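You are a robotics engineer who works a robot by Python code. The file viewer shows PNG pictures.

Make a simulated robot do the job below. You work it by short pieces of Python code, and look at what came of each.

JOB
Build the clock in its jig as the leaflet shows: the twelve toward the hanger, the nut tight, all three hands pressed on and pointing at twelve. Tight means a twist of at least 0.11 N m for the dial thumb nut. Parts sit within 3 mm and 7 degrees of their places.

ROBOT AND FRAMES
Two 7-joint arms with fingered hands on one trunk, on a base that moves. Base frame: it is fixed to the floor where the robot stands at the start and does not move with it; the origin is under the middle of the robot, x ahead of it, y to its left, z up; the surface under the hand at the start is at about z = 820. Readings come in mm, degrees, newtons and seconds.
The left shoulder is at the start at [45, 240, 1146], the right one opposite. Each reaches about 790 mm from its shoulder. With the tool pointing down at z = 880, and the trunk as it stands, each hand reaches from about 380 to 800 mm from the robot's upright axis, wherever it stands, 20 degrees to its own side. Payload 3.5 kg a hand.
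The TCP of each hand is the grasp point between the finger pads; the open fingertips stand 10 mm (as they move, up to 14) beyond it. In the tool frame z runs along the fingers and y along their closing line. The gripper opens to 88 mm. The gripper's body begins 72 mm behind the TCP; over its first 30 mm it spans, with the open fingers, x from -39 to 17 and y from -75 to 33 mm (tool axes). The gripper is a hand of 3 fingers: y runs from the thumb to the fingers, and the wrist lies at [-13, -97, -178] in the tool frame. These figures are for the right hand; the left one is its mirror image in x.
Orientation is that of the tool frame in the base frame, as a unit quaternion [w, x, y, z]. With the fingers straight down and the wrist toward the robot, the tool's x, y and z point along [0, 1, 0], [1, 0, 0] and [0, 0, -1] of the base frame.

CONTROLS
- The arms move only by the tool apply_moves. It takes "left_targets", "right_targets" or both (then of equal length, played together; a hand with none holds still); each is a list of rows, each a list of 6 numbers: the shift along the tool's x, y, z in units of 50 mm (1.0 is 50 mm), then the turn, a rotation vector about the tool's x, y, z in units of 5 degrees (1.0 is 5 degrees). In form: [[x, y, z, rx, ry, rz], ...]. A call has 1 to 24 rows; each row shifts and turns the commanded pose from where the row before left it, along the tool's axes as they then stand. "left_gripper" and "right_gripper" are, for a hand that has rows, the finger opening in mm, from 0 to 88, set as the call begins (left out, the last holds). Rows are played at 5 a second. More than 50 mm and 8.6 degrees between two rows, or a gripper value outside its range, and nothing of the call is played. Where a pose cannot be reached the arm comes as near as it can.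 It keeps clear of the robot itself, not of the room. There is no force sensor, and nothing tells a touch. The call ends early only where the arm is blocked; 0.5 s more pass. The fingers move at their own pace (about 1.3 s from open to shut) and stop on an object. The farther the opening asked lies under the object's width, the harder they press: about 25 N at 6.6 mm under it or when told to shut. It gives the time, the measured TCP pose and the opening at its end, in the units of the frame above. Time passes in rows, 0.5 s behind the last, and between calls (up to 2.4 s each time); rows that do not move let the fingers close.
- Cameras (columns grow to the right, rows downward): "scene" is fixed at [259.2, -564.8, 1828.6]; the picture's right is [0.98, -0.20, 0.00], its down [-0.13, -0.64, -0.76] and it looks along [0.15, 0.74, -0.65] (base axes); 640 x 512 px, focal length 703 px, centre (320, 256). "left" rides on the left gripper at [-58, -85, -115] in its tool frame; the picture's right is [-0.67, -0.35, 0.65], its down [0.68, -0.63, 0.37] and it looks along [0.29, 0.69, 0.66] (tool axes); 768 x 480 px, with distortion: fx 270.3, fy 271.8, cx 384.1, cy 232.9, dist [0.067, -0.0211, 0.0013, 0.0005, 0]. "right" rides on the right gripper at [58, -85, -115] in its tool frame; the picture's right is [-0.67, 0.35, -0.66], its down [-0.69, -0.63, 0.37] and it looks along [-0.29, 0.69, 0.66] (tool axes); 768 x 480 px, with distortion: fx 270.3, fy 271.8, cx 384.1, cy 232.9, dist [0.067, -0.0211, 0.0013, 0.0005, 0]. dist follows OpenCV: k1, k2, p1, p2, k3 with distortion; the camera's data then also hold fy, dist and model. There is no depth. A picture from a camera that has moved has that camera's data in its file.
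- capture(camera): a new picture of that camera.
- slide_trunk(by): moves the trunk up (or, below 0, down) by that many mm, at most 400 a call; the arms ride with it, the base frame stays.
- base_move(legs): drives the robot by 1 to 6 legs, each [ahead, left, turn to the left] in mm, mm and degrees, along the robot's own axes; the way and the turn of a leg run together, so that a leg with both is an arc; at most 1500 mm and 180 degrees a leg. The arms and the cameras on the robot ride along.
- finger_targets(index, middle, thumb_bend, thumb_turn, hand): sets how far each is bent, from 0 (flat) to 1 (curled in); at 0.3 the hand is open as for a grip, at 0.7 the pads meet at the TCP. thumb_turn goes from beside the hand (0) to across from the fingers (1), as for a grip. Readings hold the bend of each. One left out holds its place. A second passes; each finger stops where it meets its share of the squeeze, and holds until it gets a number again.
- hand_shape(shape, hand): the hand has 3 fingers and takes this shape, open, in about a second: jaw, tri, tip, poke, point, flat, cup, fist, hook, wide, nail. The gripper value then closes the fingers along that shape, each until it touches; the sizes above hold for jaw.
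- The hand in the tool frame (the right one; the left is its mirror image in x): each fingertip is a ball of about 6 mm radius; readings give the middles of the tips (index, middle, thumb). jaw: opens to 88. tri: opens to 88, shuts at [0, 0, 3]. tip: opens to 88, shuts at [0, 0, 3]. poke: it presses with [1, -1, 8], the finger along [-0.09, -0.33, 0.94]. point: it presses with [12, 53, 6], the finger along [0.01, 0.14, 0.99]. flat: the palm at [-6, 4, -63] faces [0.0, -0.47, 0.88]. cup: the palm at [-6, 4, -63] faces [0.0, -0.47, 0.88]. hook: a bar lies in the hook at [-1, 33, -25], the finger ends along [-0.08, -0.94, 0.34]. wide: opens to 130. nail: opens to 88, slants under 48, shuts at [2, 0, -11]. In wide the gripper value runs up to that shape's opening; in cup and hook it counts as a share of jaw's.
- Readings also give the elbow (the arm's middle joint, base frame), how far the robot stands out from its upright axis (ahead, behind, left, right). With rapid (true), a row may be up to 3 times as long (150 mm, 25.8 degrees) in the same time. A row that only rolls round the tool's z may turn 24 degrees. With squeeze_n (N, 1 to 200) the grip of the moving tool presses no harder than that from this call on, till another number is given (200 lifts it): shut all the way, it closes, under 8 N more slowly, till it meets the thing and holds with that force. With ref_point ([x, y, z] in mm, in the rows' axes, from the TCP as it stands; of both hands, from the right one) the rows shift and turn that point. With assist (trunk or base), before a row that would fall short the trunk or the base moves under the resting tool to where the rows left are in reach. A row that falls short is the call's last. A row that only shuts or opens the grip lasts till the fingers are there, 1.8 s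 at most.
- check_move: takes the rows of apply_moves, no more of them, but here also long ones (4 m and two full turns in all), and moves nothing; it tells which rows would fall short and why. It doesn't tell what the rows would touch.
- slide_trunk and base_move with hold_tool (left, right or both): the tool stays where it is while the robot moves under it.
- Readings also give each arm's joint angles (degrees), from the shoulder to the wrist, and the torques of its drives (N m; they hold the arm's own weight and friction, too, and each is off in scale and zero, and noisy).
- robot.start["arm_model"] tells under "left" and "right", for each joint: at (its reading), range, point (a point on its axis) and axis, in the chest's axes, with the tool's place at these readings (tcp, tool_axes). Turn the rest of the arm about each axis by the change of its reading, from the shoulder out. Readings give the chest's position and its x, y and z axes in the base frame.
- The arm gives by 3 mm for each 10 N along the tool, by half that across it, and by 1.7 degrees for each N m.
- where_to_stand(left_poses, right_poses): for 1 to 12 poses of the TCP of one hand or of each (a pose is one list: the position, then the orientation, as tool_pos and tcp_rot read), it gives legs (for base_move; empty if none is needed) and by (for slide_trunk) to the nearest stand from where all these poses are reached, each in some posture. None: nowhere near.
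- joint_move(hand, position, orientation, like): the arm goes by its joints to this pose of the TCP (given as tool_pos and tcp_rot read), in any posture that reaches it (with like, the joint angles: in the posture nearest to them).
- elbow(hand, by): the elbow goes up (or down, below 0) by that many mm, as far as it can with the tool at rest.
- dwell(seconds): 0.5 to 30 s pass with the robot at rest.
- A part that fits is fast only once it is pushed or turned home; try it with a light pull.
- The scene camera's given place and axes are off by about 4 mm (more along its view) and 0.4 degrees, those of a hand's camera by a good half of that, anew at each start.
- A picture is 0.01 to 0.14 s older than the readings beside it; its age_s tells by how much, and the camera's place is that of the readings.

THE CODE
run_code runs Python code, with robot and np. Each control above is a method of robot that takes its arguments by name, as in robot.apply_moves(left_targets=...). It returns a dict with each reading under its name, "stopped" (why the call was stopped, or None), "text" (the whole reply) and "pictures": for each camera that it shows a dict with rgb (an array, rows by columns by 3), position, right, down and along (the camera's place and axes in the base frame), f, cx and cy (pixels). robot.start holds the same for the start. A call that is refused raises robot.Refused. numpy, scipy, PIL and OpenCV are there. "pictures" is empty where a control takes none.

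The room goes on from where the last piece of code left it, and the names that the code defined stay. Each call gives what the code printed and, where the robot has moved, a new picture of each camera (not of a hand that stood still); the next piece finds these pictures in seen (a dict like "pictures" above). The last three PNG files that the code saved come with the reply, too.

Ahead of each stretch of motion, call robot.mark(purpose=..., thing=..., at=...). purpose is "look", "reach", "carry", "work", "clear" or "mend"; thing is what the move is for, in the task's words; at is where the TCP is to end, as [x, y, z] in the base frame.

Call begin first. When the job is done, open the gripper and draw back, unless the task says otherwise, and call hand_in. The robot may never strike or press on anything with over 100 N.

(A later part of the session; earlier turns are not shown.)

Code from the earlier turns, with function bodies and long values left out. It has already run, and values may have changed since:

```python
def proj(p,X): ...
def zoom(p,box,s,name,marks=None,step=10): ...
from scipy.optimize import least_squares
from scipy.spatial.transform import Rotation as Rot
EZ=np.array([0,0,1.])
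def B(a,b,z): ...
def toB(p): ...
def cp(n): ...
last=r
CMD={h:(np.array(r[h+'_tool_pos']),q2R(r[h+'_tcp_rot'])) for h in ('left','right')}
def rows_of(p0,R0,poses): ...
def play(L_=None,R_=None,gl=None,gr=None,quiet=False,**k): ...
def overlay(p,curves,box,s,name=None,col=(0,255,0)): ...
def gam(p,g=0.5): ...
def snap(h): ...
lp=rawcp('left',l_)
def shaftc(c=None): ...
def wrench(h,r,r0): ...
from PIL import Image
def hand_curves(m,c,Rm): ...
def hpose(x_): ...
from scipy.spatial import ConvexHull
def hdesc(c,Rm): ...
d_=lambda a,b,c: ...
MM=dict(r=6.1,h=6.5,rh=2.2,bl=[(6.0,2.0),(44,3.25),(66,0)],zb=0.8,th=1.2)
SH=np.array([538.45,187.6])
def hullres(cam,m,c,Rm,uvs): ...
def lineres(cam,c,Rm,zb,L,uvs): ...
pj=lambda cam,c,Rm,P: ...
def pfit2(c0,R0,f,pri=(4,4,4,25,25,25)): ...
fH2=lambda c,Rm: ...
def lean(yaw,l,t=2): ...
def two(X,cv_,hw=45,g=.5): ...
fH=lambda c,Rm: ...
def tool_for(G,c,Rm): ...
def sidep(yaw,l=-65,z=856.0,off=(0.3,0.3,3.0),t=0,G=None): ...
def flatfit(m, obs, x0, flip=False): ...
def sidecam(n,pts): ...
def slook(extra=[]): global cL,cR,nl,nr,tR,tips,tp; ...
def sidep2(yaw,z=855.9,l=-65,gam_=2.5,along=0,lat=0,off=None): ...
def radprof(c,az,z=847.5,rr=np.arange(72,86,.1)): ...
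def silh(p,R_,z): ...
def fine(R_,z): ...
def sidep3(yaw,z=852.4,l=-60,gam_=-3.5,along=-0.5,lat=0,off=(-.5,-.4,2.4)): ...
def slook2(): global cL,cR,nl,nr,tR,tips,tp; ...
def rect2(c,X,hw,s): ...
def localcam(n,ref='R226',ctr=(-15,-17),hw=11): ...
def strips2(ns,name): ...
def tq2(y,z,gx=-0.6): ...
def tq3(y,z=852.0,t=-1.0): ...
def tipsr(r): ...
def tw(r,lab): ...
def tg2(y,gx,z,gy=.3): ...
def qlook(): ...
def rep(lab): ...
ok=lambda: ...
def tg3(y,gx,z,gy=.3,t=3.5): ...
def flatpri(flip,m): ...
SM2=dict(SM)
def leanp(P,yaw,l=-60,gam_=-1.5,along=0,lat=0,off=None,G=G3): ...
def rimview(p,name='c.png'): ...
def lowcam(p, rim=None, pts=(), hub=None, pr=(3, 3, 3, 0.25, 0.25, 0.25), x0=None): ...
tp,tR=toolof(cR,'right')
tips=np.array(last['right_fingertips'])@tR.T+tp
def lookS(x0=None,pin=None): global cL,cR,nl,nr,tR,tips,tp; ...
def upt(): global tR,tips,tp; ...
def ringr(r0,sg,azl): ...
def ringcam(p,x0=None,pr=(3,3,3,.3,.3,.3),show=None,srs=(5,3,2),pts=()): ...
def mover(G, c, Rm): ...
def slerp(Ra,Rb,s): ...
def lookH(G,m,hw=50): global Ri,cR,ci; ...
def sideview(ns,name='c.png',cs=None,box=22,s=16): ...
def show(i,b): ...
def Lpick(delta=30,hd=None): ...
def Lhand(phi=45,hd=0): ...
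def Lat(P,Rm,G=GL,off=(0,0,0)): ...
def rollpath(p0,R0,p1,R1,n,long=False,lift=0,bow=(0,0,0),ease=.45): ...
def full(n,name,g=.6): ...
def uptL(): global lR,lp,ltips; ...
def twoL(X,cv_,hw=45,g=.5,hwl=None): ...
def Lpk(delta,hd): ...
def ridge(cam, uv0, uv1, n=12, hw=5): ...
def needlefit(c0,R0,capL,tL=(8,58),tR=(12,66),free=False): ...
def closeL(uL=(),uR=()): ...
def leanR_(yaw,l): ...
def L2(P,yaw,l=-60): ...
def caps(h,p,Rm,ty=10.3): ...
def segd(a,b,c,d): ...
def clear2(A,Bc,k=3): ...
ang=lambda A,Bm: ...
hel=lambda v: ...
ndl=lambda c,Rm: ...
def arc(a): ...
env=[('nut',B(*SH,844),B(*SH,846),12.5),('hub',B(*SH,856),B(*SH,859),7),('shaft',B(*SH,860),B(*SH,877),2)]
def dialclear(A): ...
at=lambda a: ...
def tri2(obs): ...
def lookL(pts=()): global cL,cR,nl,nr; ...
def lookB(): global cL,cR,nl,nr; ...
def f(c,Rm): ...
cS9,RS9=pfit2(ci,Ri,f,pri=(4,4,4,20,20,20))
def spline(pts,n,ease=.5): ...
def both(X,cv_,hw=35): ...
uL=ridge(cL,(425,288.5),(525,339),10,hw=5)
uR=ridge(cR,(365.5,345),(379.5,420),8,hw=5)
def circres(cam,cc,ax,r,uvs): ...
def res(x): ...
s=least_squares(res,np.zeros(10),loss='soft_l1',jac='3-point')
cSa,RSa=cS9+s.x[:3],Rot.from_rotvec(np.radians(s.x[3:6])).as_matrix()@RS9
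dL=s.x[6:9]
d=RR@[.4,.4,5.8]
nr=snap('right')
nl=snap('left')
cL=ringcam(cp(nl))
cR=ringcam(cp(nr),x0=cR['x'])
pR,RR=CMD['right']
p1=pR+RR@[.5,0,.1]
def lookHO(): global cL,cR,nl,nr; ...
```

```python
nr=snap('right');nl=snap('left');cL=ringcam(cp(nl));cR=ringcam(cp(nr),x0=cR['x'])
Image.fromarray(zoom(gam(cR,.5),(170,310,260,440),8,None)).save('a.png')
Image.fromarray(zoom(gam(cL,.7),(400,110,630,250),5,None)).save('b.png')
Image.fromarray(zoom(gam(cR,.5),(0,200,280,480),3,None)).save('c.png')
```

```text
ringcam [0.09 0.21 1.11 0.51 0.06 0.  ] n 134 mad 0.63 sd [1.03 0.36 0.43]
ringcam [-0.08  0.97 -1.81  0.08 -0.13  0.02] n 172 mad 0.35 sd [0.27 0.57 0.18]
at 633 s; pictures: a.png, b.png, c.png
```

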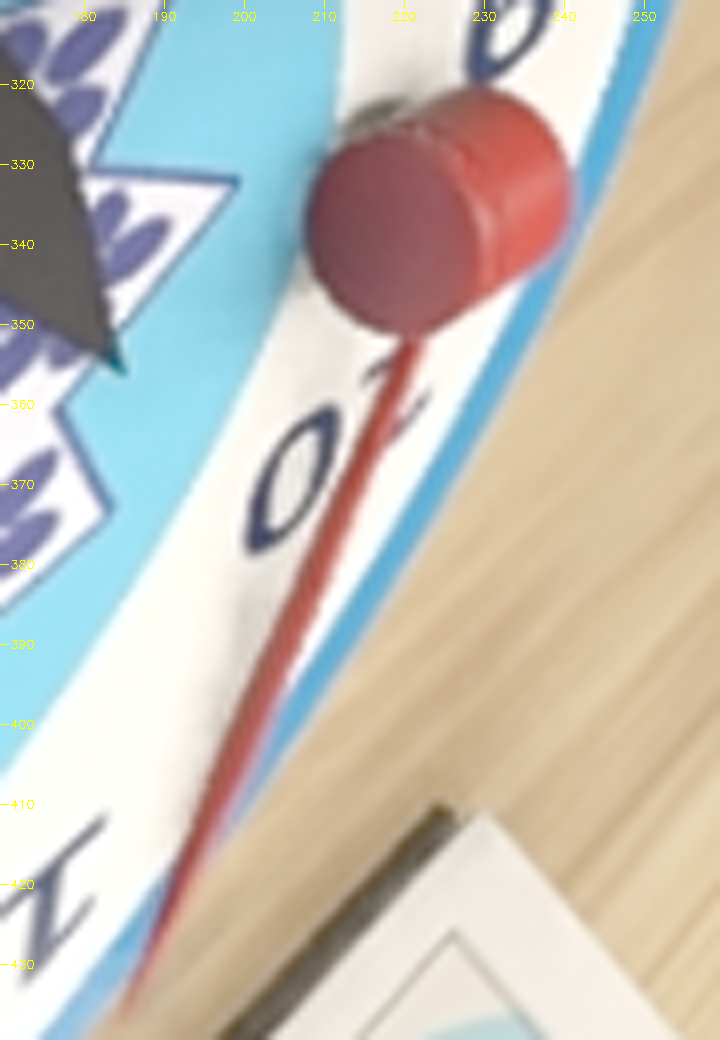

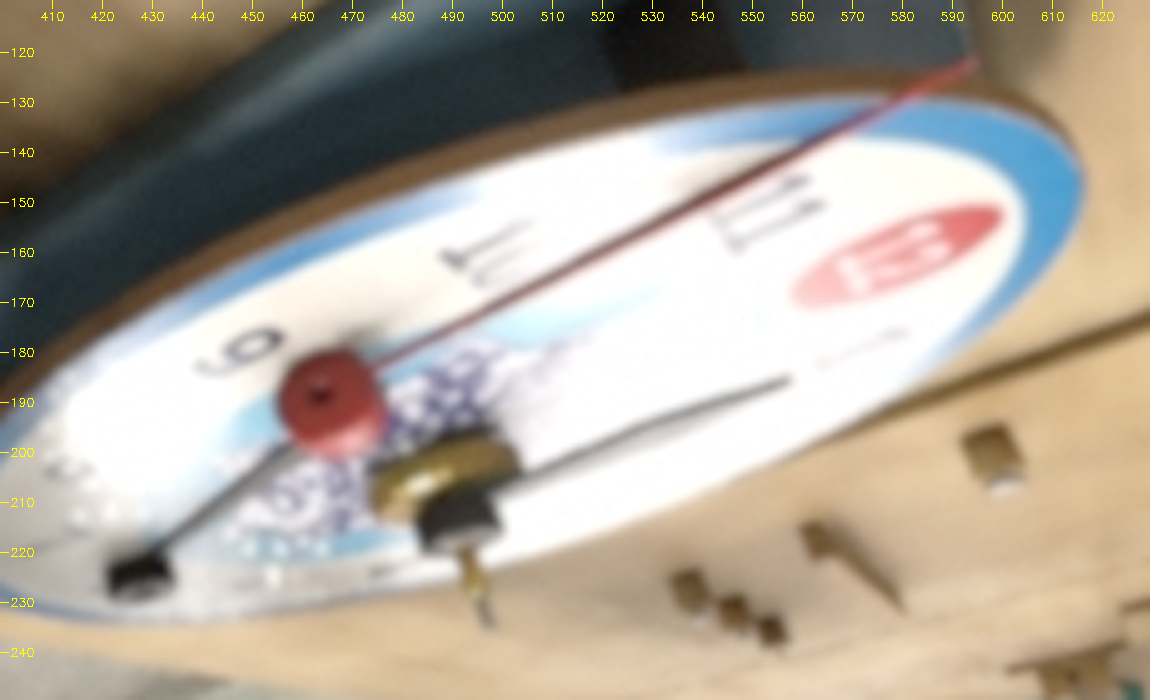

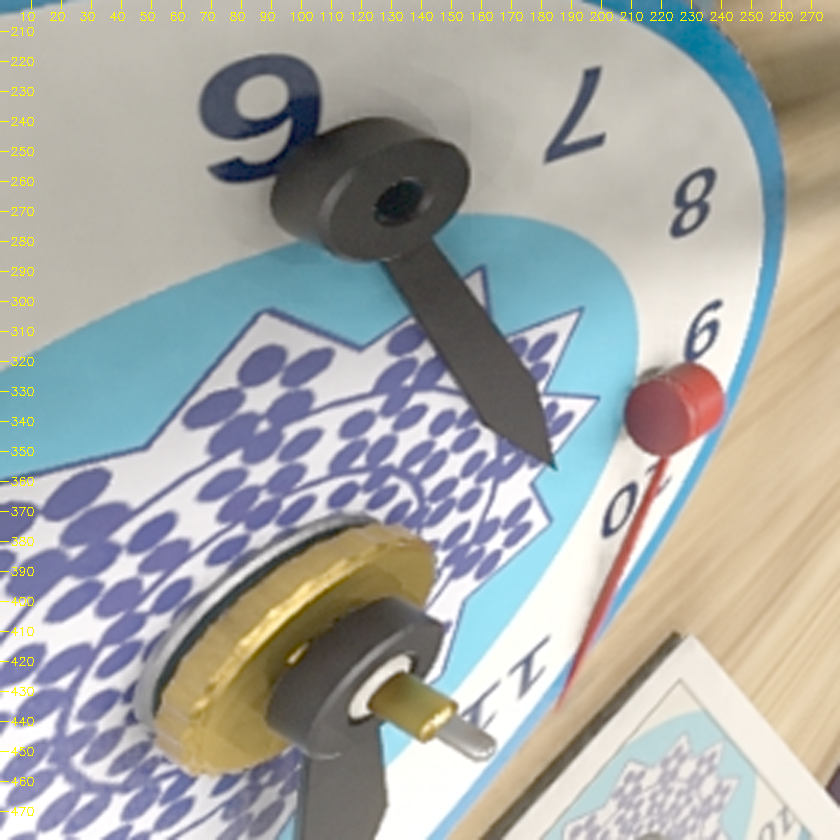

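```python
SM2['r']=6.2
R0_=np.c_[d_(1,0,0),d_(0,0,1),d_(0,-1,0)]
def f(c,Rm):
    return np.r_[(pj(cL,c,Rm,[0,0,0])-[463.5,188.7])/.5,(pj(cL,c,Rm,[68.5,0,.9])-[595,122])/1.5,(pj(cR,c,Rm,[68.5,0,.9])-[184.5,437])/2.,lineres(cL,c,Rm,.9,62,np.array([(485,178.5),(520,160.3),(555,142.3)]))/.8,lineres(cR,c,Rm,.9,62,np.array([(220.5,354),(209,381),(197,408)]))/.8,
      hullres(cR,SM2,c,Rm,[(207.5,337),(211.5,347.5),(220,351.8),(230,347),(240.8,334),(236.5,323.5),(229,320.2),(213,326.5)])/.6,circres(cR,c+Rm[:,2]*7.9,Rm[:,2],6.2,[(230,340),(227,330)])/.8,hullres(cL,SM2,c,Rm,[(455,189),(465,179.3),(477,192),(467,201)])/.7,(toB(c)[2]-853.7)/.5,np.degrees(Rm[2,2])/1.5]
cSb,RSb=pfit2(B(548,248,853.7),R0_,f,pri=(10,10,4,25,25,25))
print(toB(cSb+RSb[:,2]*7.9),hel(RSb[:,2]))
Image.fromarray(overlay(gam(cR,.5),hand_curves(SM2,cSb,RSb),(170,310,260,440),7)).save('a.png')
Image.fromarray(overlay(gam(cL,.7),hand_curves(SM2,cSb,RSb),(440,110,610,210),6)).save('b.png')
cM,RM=flatfit(MM,[(cL,(427.6,227.8),None),(cR,(132.5,266.5),(185,357))],[485.2,193.7,23]);print(hdesc(cM,RM))
Image.fromarray(overlay(gam(cR,.5),hand_curves(MM,cM,RM)+shaftc(SH),(40,220,240,480),4)).save('c.png')
```

```text
foot [542.9  240.11 854.23] heading -7.8 blade rise -5.5 axis [-0.14 -0.99  0.  ] 
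  sd [0.2 0.3 0.2 1.2 0.6 0.5] res [-0.9 -0.6 -1.5  0.7 -0.1  0.6  0.7  0.2 -0.  -0.2 -0.2  0.3  0.5  0.2  0.3 -0.3 -0.2  0.4  0.6  2.   0.6  2.4 -1.7 -0.3  0.8 -0.   1.1  0.1]
[541.83 232.28 854.25] (-98, 0)
[486.18 193.92  24.52] [ 0.5 -0.2  0.  -0.2 -0.  -0. ]
foot [486.18 193.92 847.5 ] heading 24.5 blade rise 0.0 axis [0. 0. 1.]
at 633 s; pictures: a.png, b.png, c.png
```

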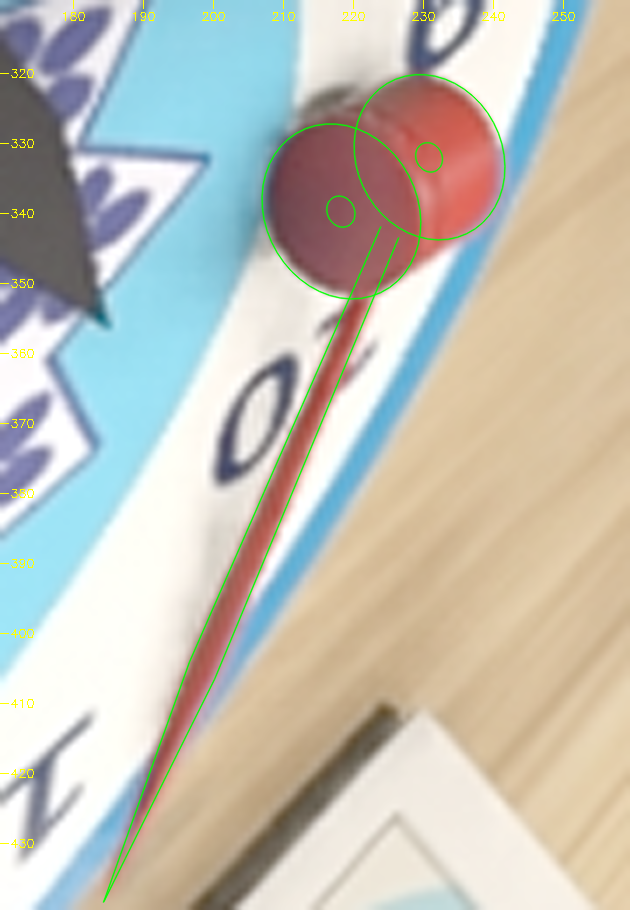

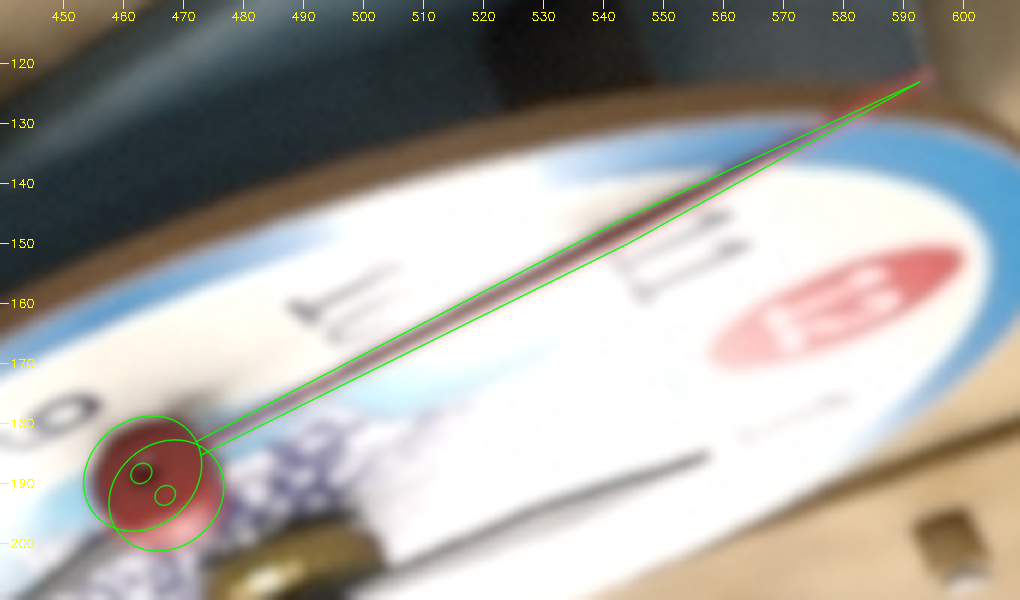

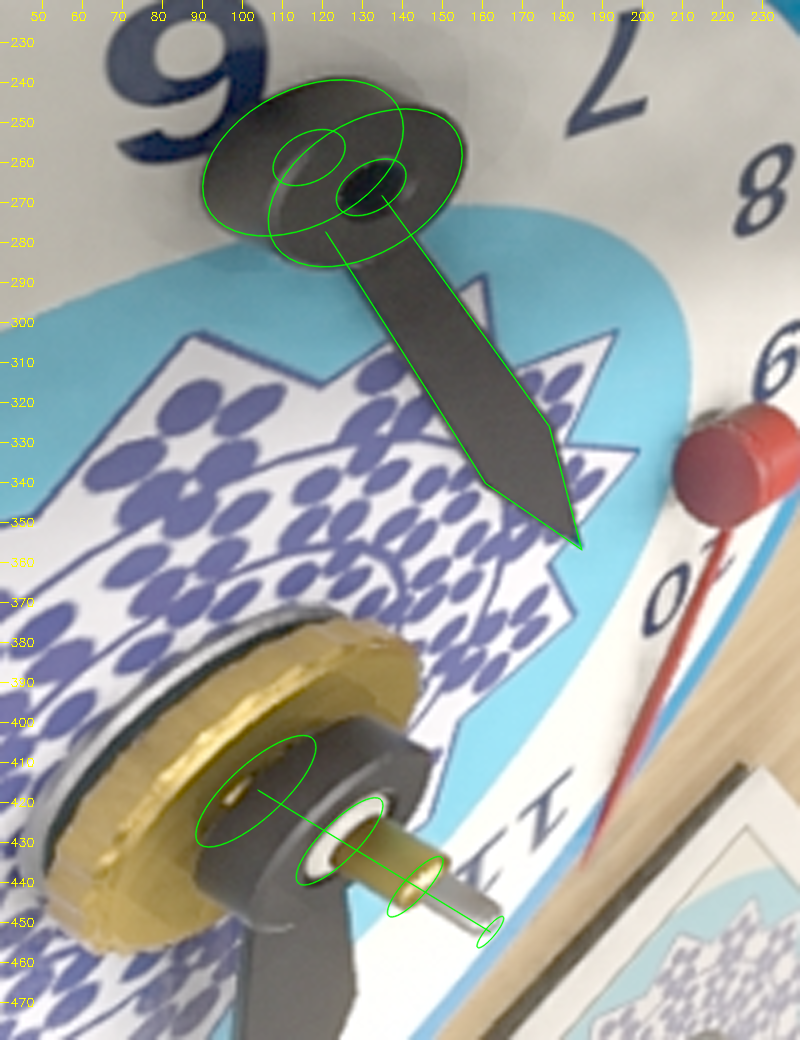

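```python
GT=np.array([-.1,-18.5,2.0]);Rt=leanR_(98,-45)
nP=-RSb[:,2].copy();nP[2]=0;nP/=np.linalg.norm(nP);OP=cSb.copy();OP[2]=847.5
offR=d_(-.2,-.9,1.5)
def thumbat(x,h,lat=0): return (OP+nP*x+[0,0,h]+np.cross(nP,EZ)*lat+offR-Rt@GT,Rt)
pR,RR=CMD['right'];pL,RL=CMD['left']
hv=thumbat(-18.5,15)
P_,e=spline([pR,pR-RR[:,2]*10+d_(0,-3,0),pR+d_(8,-22,-4),hv[0]+[0,0,14],hv[0]],9)
psR=[(p_,slerp(RR,Rt,x)) for p_,x in zip(P_,e)]
P_,e=spline([pL,pL-RL[:,2]*20+[0,0,6],pL+d_(10,66,12)],7,ease=.3);psL=[(p_,RL) for p_ in P_];psL+=[psL[-1]]*2
sec=[('cap',cSb+RSb[:,2]*3.5,cSb+RSb[:,2]*4.5,7.2)]+ndl(cSb,RSb)
for i in range(9):
    A=caps('left',psL[i][0]-d_(0,3,.8),RL,6);Bq=caps('right',psR[i][0]-offR,psR[i][1],min(18.5,4+4*(i+1)))
    print(toB(psR[i][0]).round(),clear2(A,Bq,1),'|',clear2(Bq,env+sec,2),'|',dialclear(Bq))
for x,h in ((-16,10),(-4,15.5)):
    p_,R_=thumbat(x,h);Bq=caps('right',p_-offR,R_,18.5);print(clear2(A,Bq,1),'|',clear2(Bq,env,2),dialclear(Bq))
print(robot.check_move(left_targets=rows_of(pL,RL,psL),right_targets=rows_of(pR,RR,psR))['text'][:100])
```

```text
[496. 263. 915.] it-it 4.1 | tt-cap 60.6 t2-cap 64.5 | tt 58.8
[494. 257. 917.] it-it 14.8 | tt-cap 60.7 t2-cap 66.0 | tt 60.8
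[500. 249. 913.] it-it 24.1 | tt-cap 52.3 t2-shaft 56.7 | it 56.6
[512. 243. 905.] it-i2 33.7 | tt-cap 40.4 t2-shaft 40.6 | it 48.3
[523. 240. 897.] it-i1 43.1 | t2-shaft 29.3 tt-cap 30.3 | it 40.4
[532. 239. 889.] it-i1 49.7 | tt-cap 21.6 t2-shaft 21.8 | it 32.2
[536. 239. 881.] it-i1 56.9 | tt-cap 13.6 t2-shaft 16.4 | it 23.5
[537. 239. 872.] it-i1 58.1 | tt-cap 6.7 t1-shaft 11.8 | it 14.9
[536. 239. 865.] it-i1 59.9 | tt-cap 2.8 t1-shaft 9.8 | it 8.2
it-i1 59.9 | t1-shaft 9.7 t1-hub 12.8 it 3.2
it-i1 46.7 | t1-shaft 18.8 t1-hub 22.5 tt 9.1
every row is in reach
left fingertips at the last pose, as now bent (base frame): [[347.0, 508.0, 91
at 633 s; pictures: scene
```

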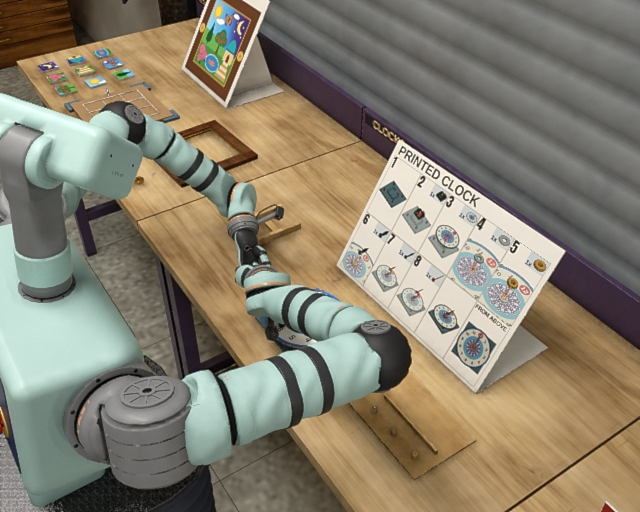

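```python
Rt=leanR_(90,-45);hv=thumbat(-18.5,14)
P_,e=spline([pR,pR-RR[:,2]*10+d_(0,-3,0),pR+d_(8,-22,-4),hv[0]+[0,0,14],hv[0]],9)
psR=[(p_,slerp(RR,Rt,x)) for p_,x in zip(P_,e)]
print(clear2(caps('right',hv[0]-offR,Rt,18.5),env+sec,3))
robot.mark(purpose='mend',thing='second hand (tip it upright)',at=list(thumbat(-4,15.5)[0]))
play(L_=psL,R_=psR,gl=30,gr=26)
lookB()
two(cSb+RSb[:,2]*8+[0,0,2],hand_curves(SM2,cSb,RSb),hw=45)
print('thumb rel O: x %.1f h %.1f lat %.1f'%((tips[2]-OP)@nP,(tips[2]-OP)[2],(tips[2]-OP)@np.cross(nP,EZ)))
```

```text
tt-cap 2.3 it-cap 9.9 t2-cap 10.9
t 635.6 chest [24.2, 128.1, 1150.2]
left [349.  513.3 918.1] B [517.07 343.38 918.1 ] err [ 0.81 -1.71 -0.42] rot err [ 0.14 -0.06 -0.02] w 30.2 
   q [83.6, 66.5, -116.6, 72.5, -24.4, 98.4, -136.3] el [106.0, 646.9, 1157.9] tips [[-0.7, 21.0, 2.8], [7.4, -3.0, -39.6], [-0.2, -21.3, 2.0]]
right [408.6 424.9 863.7] B [538.86 239.02 863.7 ] err [ 0.27 -0.28 -0.64] rot err [ 0.06  0.09 -0.08] w 23.7 
   q [83.4, 22.3, -89.4, 99.1, 31.4, -56.4, 36.0] el [440.1, 36.1, 1082.3] tips [[-0.1, 19.5, 3.3], [-7.5, -2.8, -40.2], [-0.1, -20.3, 2.3]]
ringcam [ 0.15 -2.1   3.95  0.75  0.15  0.03] n 87 mad 0.32 sd [1.31 0.51 0.84]
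ringcam [ 0.05  1.18 -1.76  0.17 -0.04  0.02] n 170 mad 0.35 sd [0.16 0.61 0.2 ]
R294 L247 idx [542.16 260.48 859.93] thumb [541.49 220.67 860.51] G3 [541.61 240.82 860.3 ] cmd-true [-1.06 -1.6   2.21] [[-0.1, 19.5, 3.3], [-7.5, -2.8, -40.2], [-0.1, -20.3, 2.3]] 23.7
thumb rel O: x -19.4 h 13.0 lat 1.2
at 636 s; pictures: scene, right, left, a.png, b.png
```

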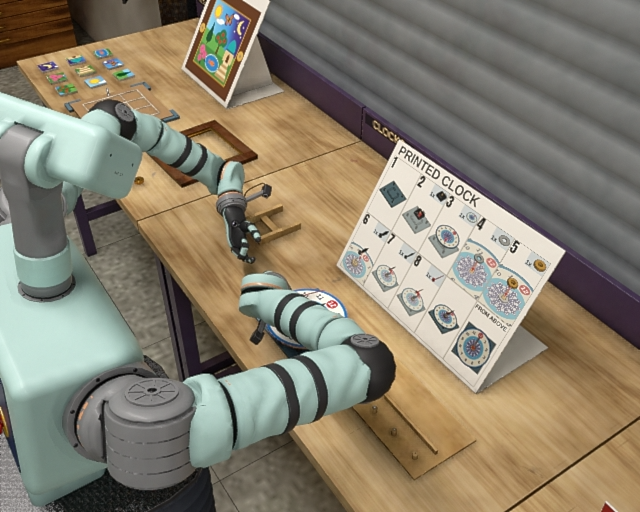

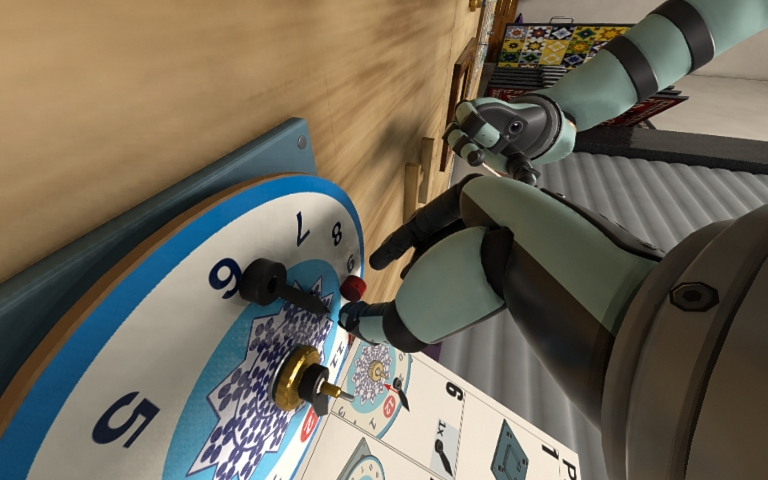

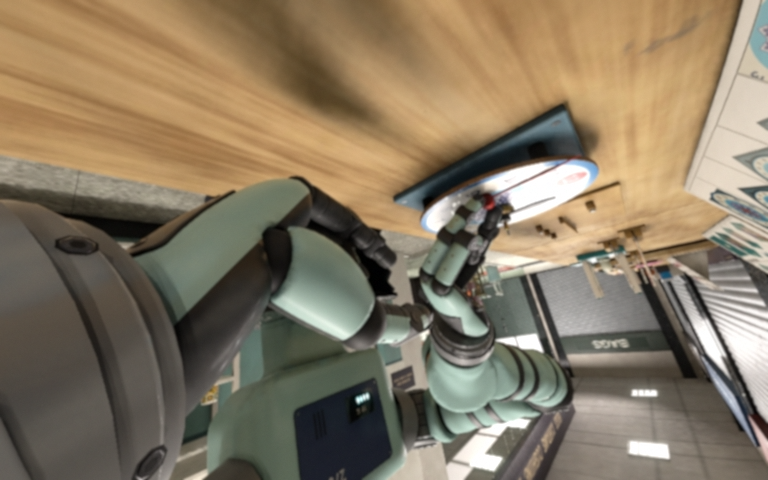

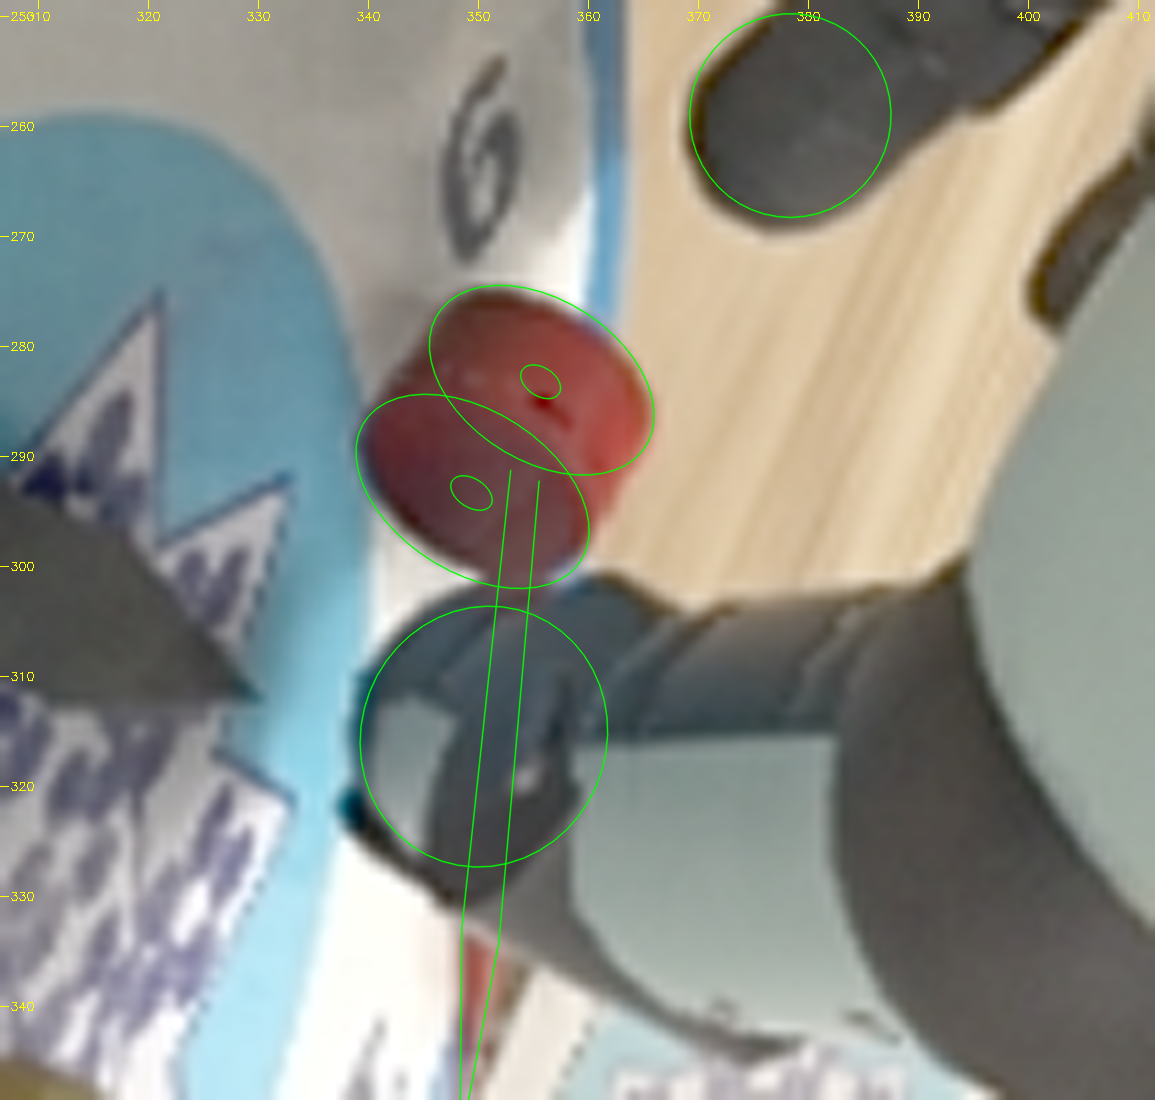

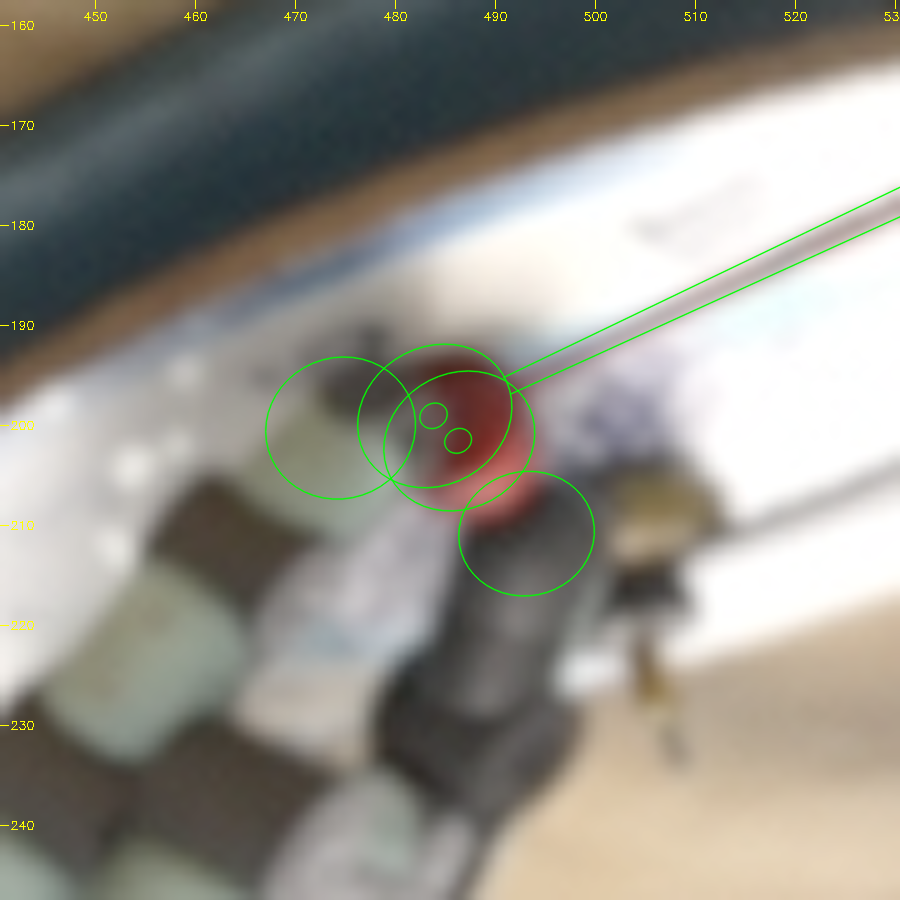

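```python
pR,RR=CMD['right'];base=pR-(nP*(-19.2)+[0,0,13]+np.cross(nP,EZ)*1.0)
ps=[(base+nP*x+[0,0,h],RR) for x,h in ((-18,10.5),(-16,9.3),(-14.3,9.8),(-12.7,11.2),(-11,12.8),(-9.2,14.2),(-7.2,15.4),(-5.2,16.3),(-4,16.8))]
play(R_=ps)
lookB()
cSu,RSu=OP+nP*6.2,hpose([0,0,0,-8,0,0])[1]
two(cSu+[0,0,6],hand_curves(SM2,cSu,RSu),hw=45)
```

```text
t 637.5 chest [24.1, 128.2, 1150.2]
right [403.9 438.6 867.2] B [539.68 253.48 867.2 ] err [ 0.32 -1.05 -0.94] rot err [ 0.06  0.09 -0.08] w 23.7 
   q [84.3, 19.8, -88.9, 96.6, 32.6, -56.5, 35.5] el [435.9, 46.2, 1085.7] tips [[-0.1, 19.5, 3.3], [-7.5, -2.8, -40.2], [-0.1, -20.3, 2.3]]
ringcam [ 0.25 -2.39  4.02  0.78  0.21  0.04] n 90 mad 0.36 sd [1.31 0.52 0.85]
ringcam [ 0.47  1.49 -1.73  0.13 -0.13 -0.02] n 147 mad 0.36 sd [0.11 0.61 0.22]
R295 L248 idx [542.75 275.18 863.27] thumb [542.07 235.38 863.87] G3 [542.2  255.53 863.64] cmd-true [-0.58 -1.11  2.66] [[-0.1, 19.5, 3.3], [-7.5, -2.8, -40.2], [-0.1, -20.3, 2.3]] 23.7
at 638 s; pictures: scene, right, a.png, b.png
```

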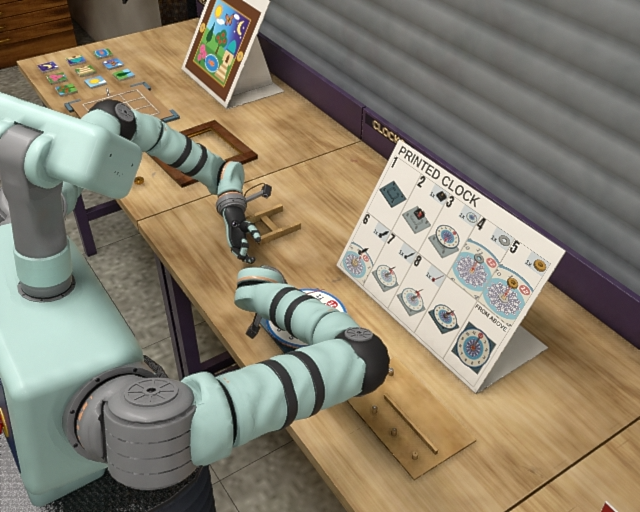

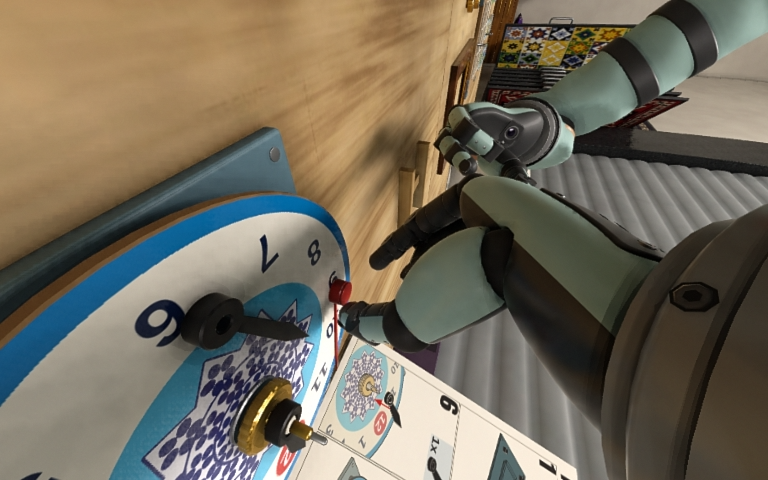

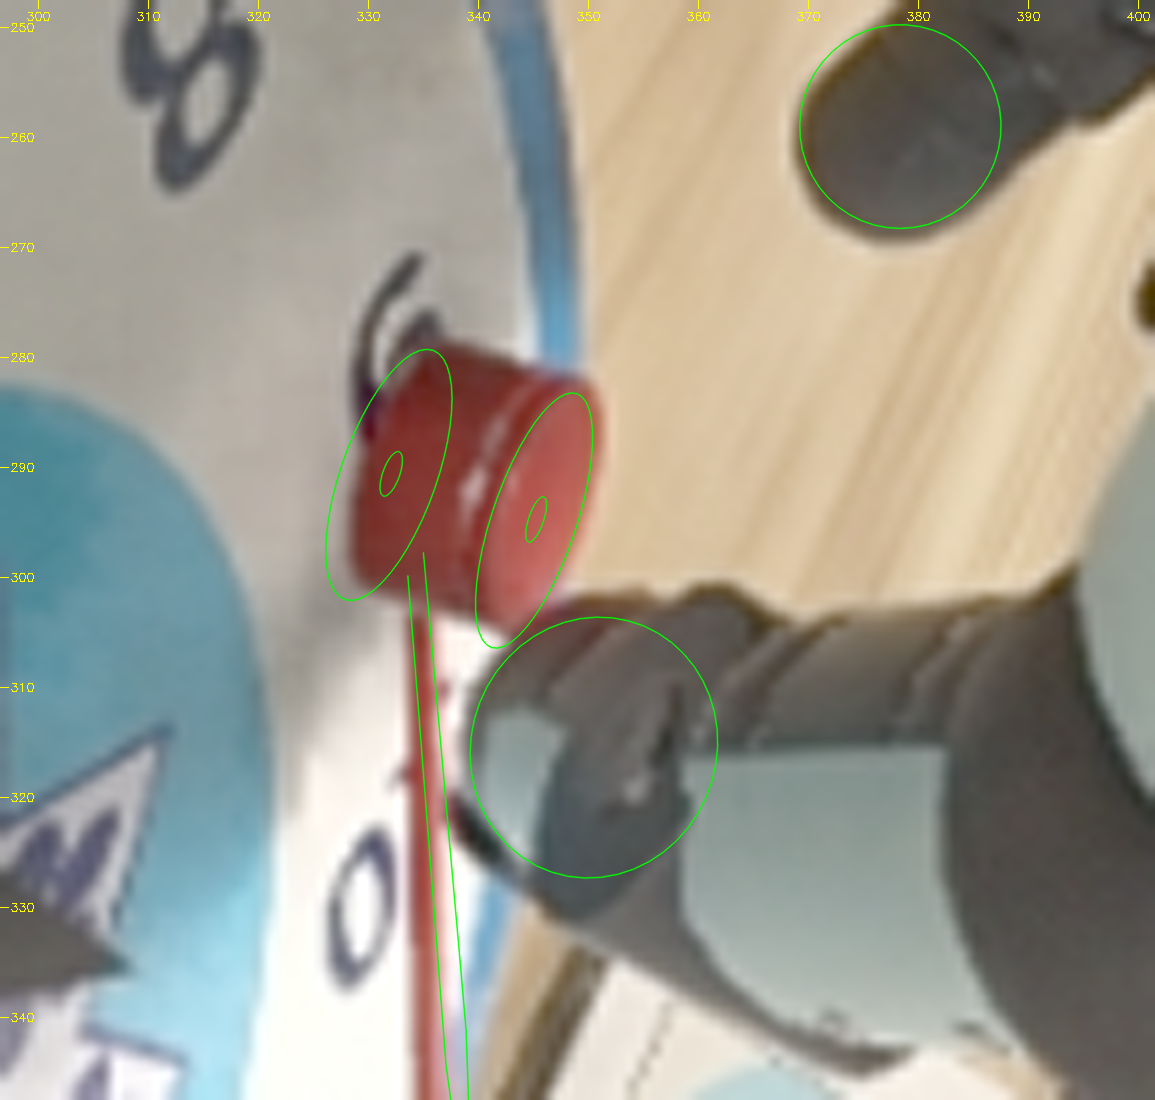

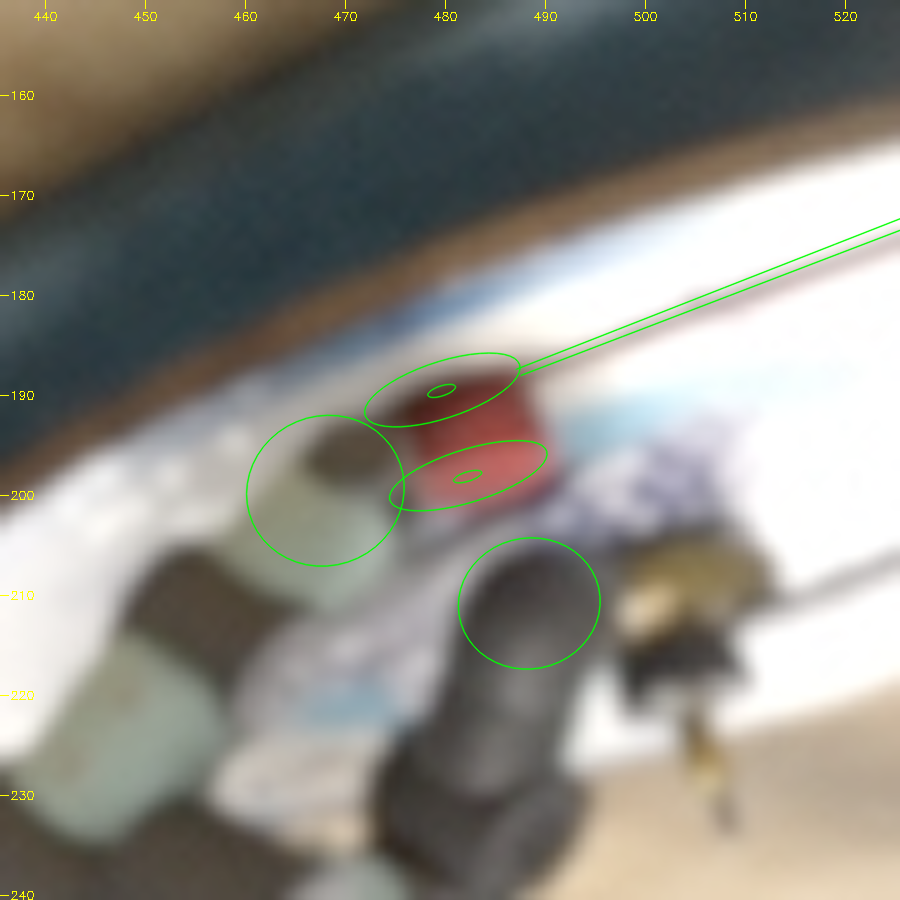

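```python
cS,RS_=flatfit(SM2,[(cR,(346,293.3),(337,364)),(cL,(484.3,198.8),None)],[544,247,-11]);print(hdesc(cS,RS_))
YM=113;MBc=np.array([485.35+1.55,193.83-.65])
pR,RR=CMD['right'];hv=leanp((*MBc,854.2),YM)
P_,e=spline([pR,pR+d_(-12,-4,5),hv[0]+d_(5,14,17),hv[0]+[0,0,8],hv[0]],10)
psR=[(p_,slerp(RR,hv[1],min(1,x*1.15))) for p_,x in zip(P_,e)]
sec=[('cap',cS+[0,0,3],cS+[0,0,4],7.2)]+ndl(cS,RS_);mh=[('minhub',cM,cM+[0,0,1],7.3)]
for p_,R_ in psR:
    Bq=caps('right',p_-d_(-.4,-1,2),R_,20);print(toB(p_).round(),clear2(Bq,env+sec+mh,2),'|',dialclear(Bq))
t=robot.check_move(right_targets=rows_of(pR,RR,psR))['text'];print(t[:60])
```

```text
[544.53 247.22  -9.8 ] [ 0.2  0.9  1.   0.5 -1.6 -1.3]
foot [544.53 247.22 847.5 ] heading -9.8 blade rise 0.0 axis [0. 0. 1.]
[534. 253. 871.] tt-cap 8.4 t2-cap 18.1 | tt 13.2
[527. 250. 874.] tt-cap 14.9 it-cap 21.3 | tt 16.1
[518. 245. 876.] tt-cap 23.3 it-cap 25.5 | tt 18.7
[509. 238. 878.] t1-minhub 25.6 t2-minhub 26.8 | tt 20.4
[501. 229. 878.] t2-minhub 20.8 tt-minhub 22.8 | tt 20.6
[494. 218. 877.] t2-minhub 16.2 tt-minhub 16.3 | tt 19.3
[488. 206. 874.] tt-minhub 11.6 t2-minhub 15.4 | tt 16.6
[485. 196. 870.] tt-minhub 11.0 it-minhub 16.5 | tt 12.6
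[483. 192. 864.] tt-minhub 9.6 it-minhub 10.1 | tt 6.2
[483. 192. 857.] tt-minhub 7.0 it-minhub 7.7 | tt -0.2
every row is in reach
right fingertips at the last pose, as
at 638 s; pictures: scene
```

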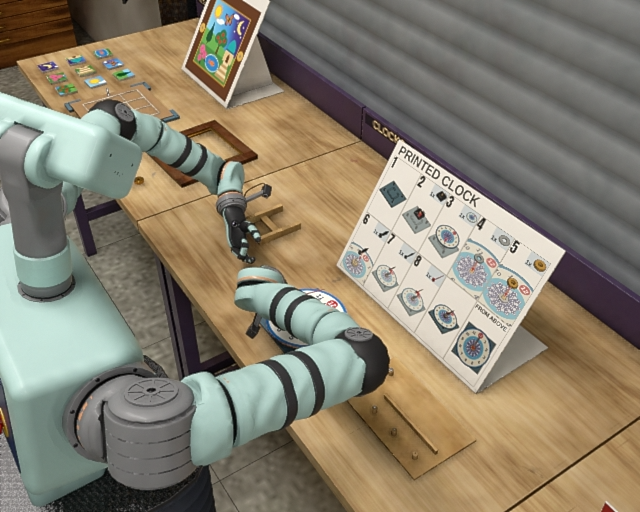

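```python
psR=psR[:-1]+[leanp((*MBc,z),YM) for z in (857.2,855.2)]
robot.mark(purpose='reach',thing='minute hand',at=list(leanp((*MBc,852.5),YM)[0]))
play(R_=psR)
lookB()
two(cM+[0,0,5],hand_curves(MM,cM,RM),hw=40)
```

```text
t 640.2 chest [24.4, 128.6, 1149.3]
right [375.2 360.4 857.3] B [483.56 191.92 857.3 ] err [ 0.3  -0.13 -0.74] rot err [ 0.17 -0.18 -0.05] w 23.8 
   q [72.3, 37.6, -92.8, 114.9, -4.6, -37.2, 26.9] el [450.7, -63.1, 1055.6] tips [[-0.1, 19.5, 3.3], [-7.5, -2.8, -40.2], [-0.1, -20.3, 2.3]]
ringcam [-0.09 -0.64  5.73  1.07  0.04  0.  ] n 146 mad 0.61 sd [1.3  0.48 0.76]
ringcam [-0.15  0.57  0.72 -0.15  0.31  0.02] n 19 mad 0.36 sd [1.39 2.65 0.77]
R296 L249 idx [478.92 211.91 855.4 ] thumb [493.69 174.94 854.8 ] G3 [486.   193.57 855.12] cmd-true [-0.55 -0.64  1.62] [[-0.1, 19.5, 3.3], [-7.5, -2.8, -40.2], [-0.1, -20.3, 2.3]] 23.8
at 640 s; pictures: scene, right, a.png, b.png
```

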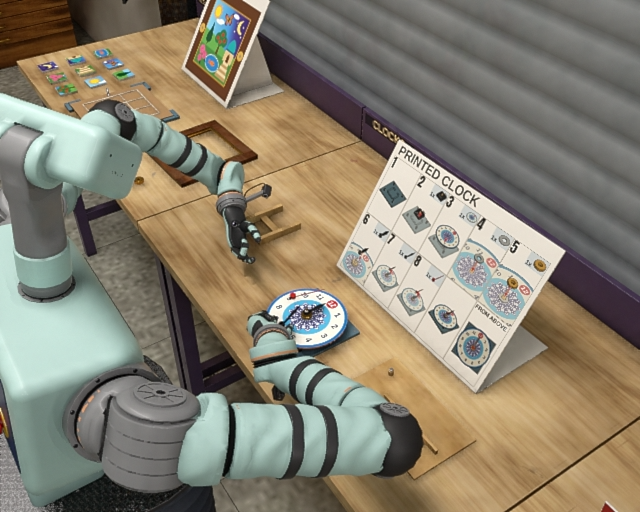

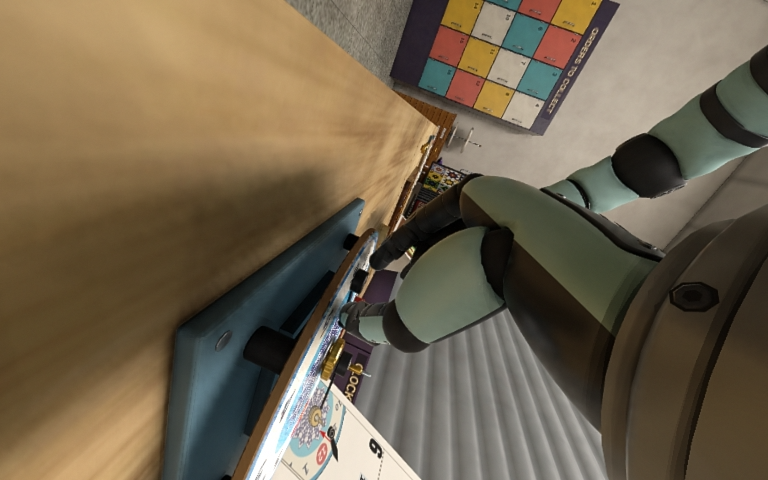

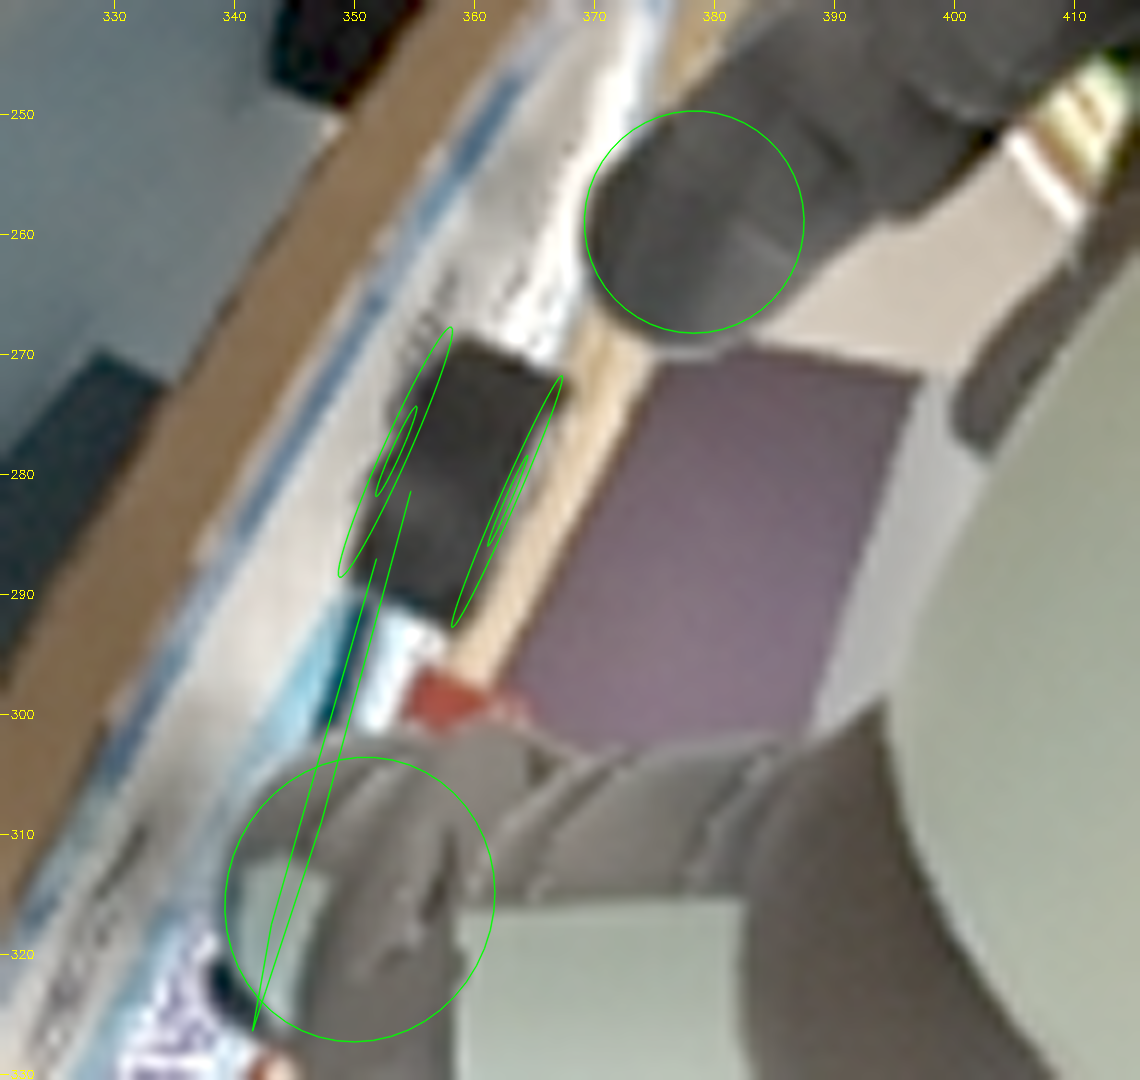

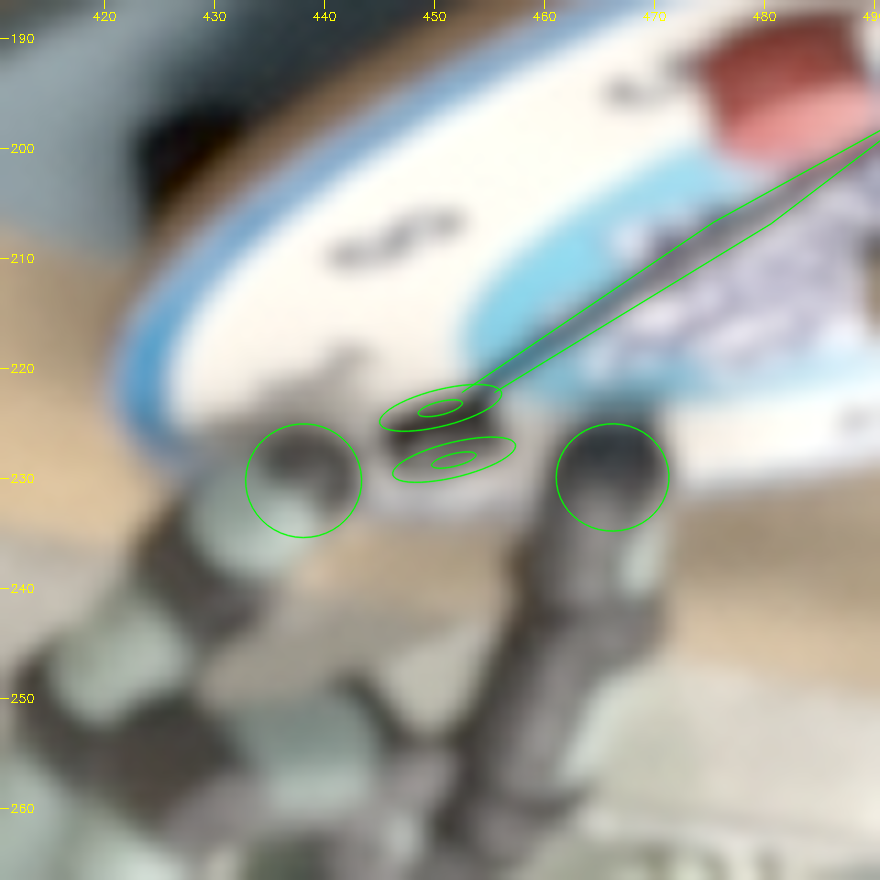

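```python
pR,RR=CMD['right'];al=d_(np.cos(np.radians(23)),np.sin(np.radians(23)),0);r0=last
play(R_=[(pR+al*a+[0,0,dz],RR) for a,dz in ((.4,-1.5),(.6,-2.4),(.6,-2.8),(.6,-2.9),(.6,-2.9),(.6,-2.9),(.6,-2.9))],gr=0,squeeze_n=4)
XR=np.array([-.15,.57,.72,-.15,.31,.02])
nr=snap('right');nl=snap('left');cL=ringcam(cp(nl),x0=cL['x']);cR=ringcam(cp(nr),x0=XR,pr=(1.5,1.5,1.5,.3,.3,.3));upt();print(wrench('right',last,r0).round(1))
two(cM+[0,0,5],hand_curves(MM,cM,RM),hw=40)
```

```text
t 641.9 chest [23.9, 128.4, 1149.3]
right [374.5 360.3 854.9] B [482.87 192.09 854.9 ] err [-0.82 -0.66 -0.24] rot err [ 0.31 -0.12 -0.09] w 3.5 
   q [71.9, 37.5, -92.6, 114.3, -5.2, -36.7, 26.8] el [451.2, -63.8, 1051.2] tips [[1.0, 7.3, 3.7], [-8.3, -3.8, -43.9], [-1.5, -10.9, 2.1]]
ringcam [ 0.57 -1.03  6.13  1.21  0.54  0.04] n 149 mad 0.78 sd [1.32 0.52 0.81]
ringcam [-0.29  0.4  -0.66 -0.24  0.65  0.06] n 20 mad 0.36 sd [0.76 1.06 0.87]
R297 L250 idx [484.21 200.21 851.95] thumb [491.24 183.32 854.31] G3 [486.73 193.13 853.12] cmd-true [-0.73  0.03  0.72] [[1.0, 7.3, 3.7], [-8.3, -3.8, -43.9], [-1.5, -10.9, 2.1]] 3.5
[-0.4  0.9  2.6]
at 642 s; pictures: scene, right, a.png, b.png
```

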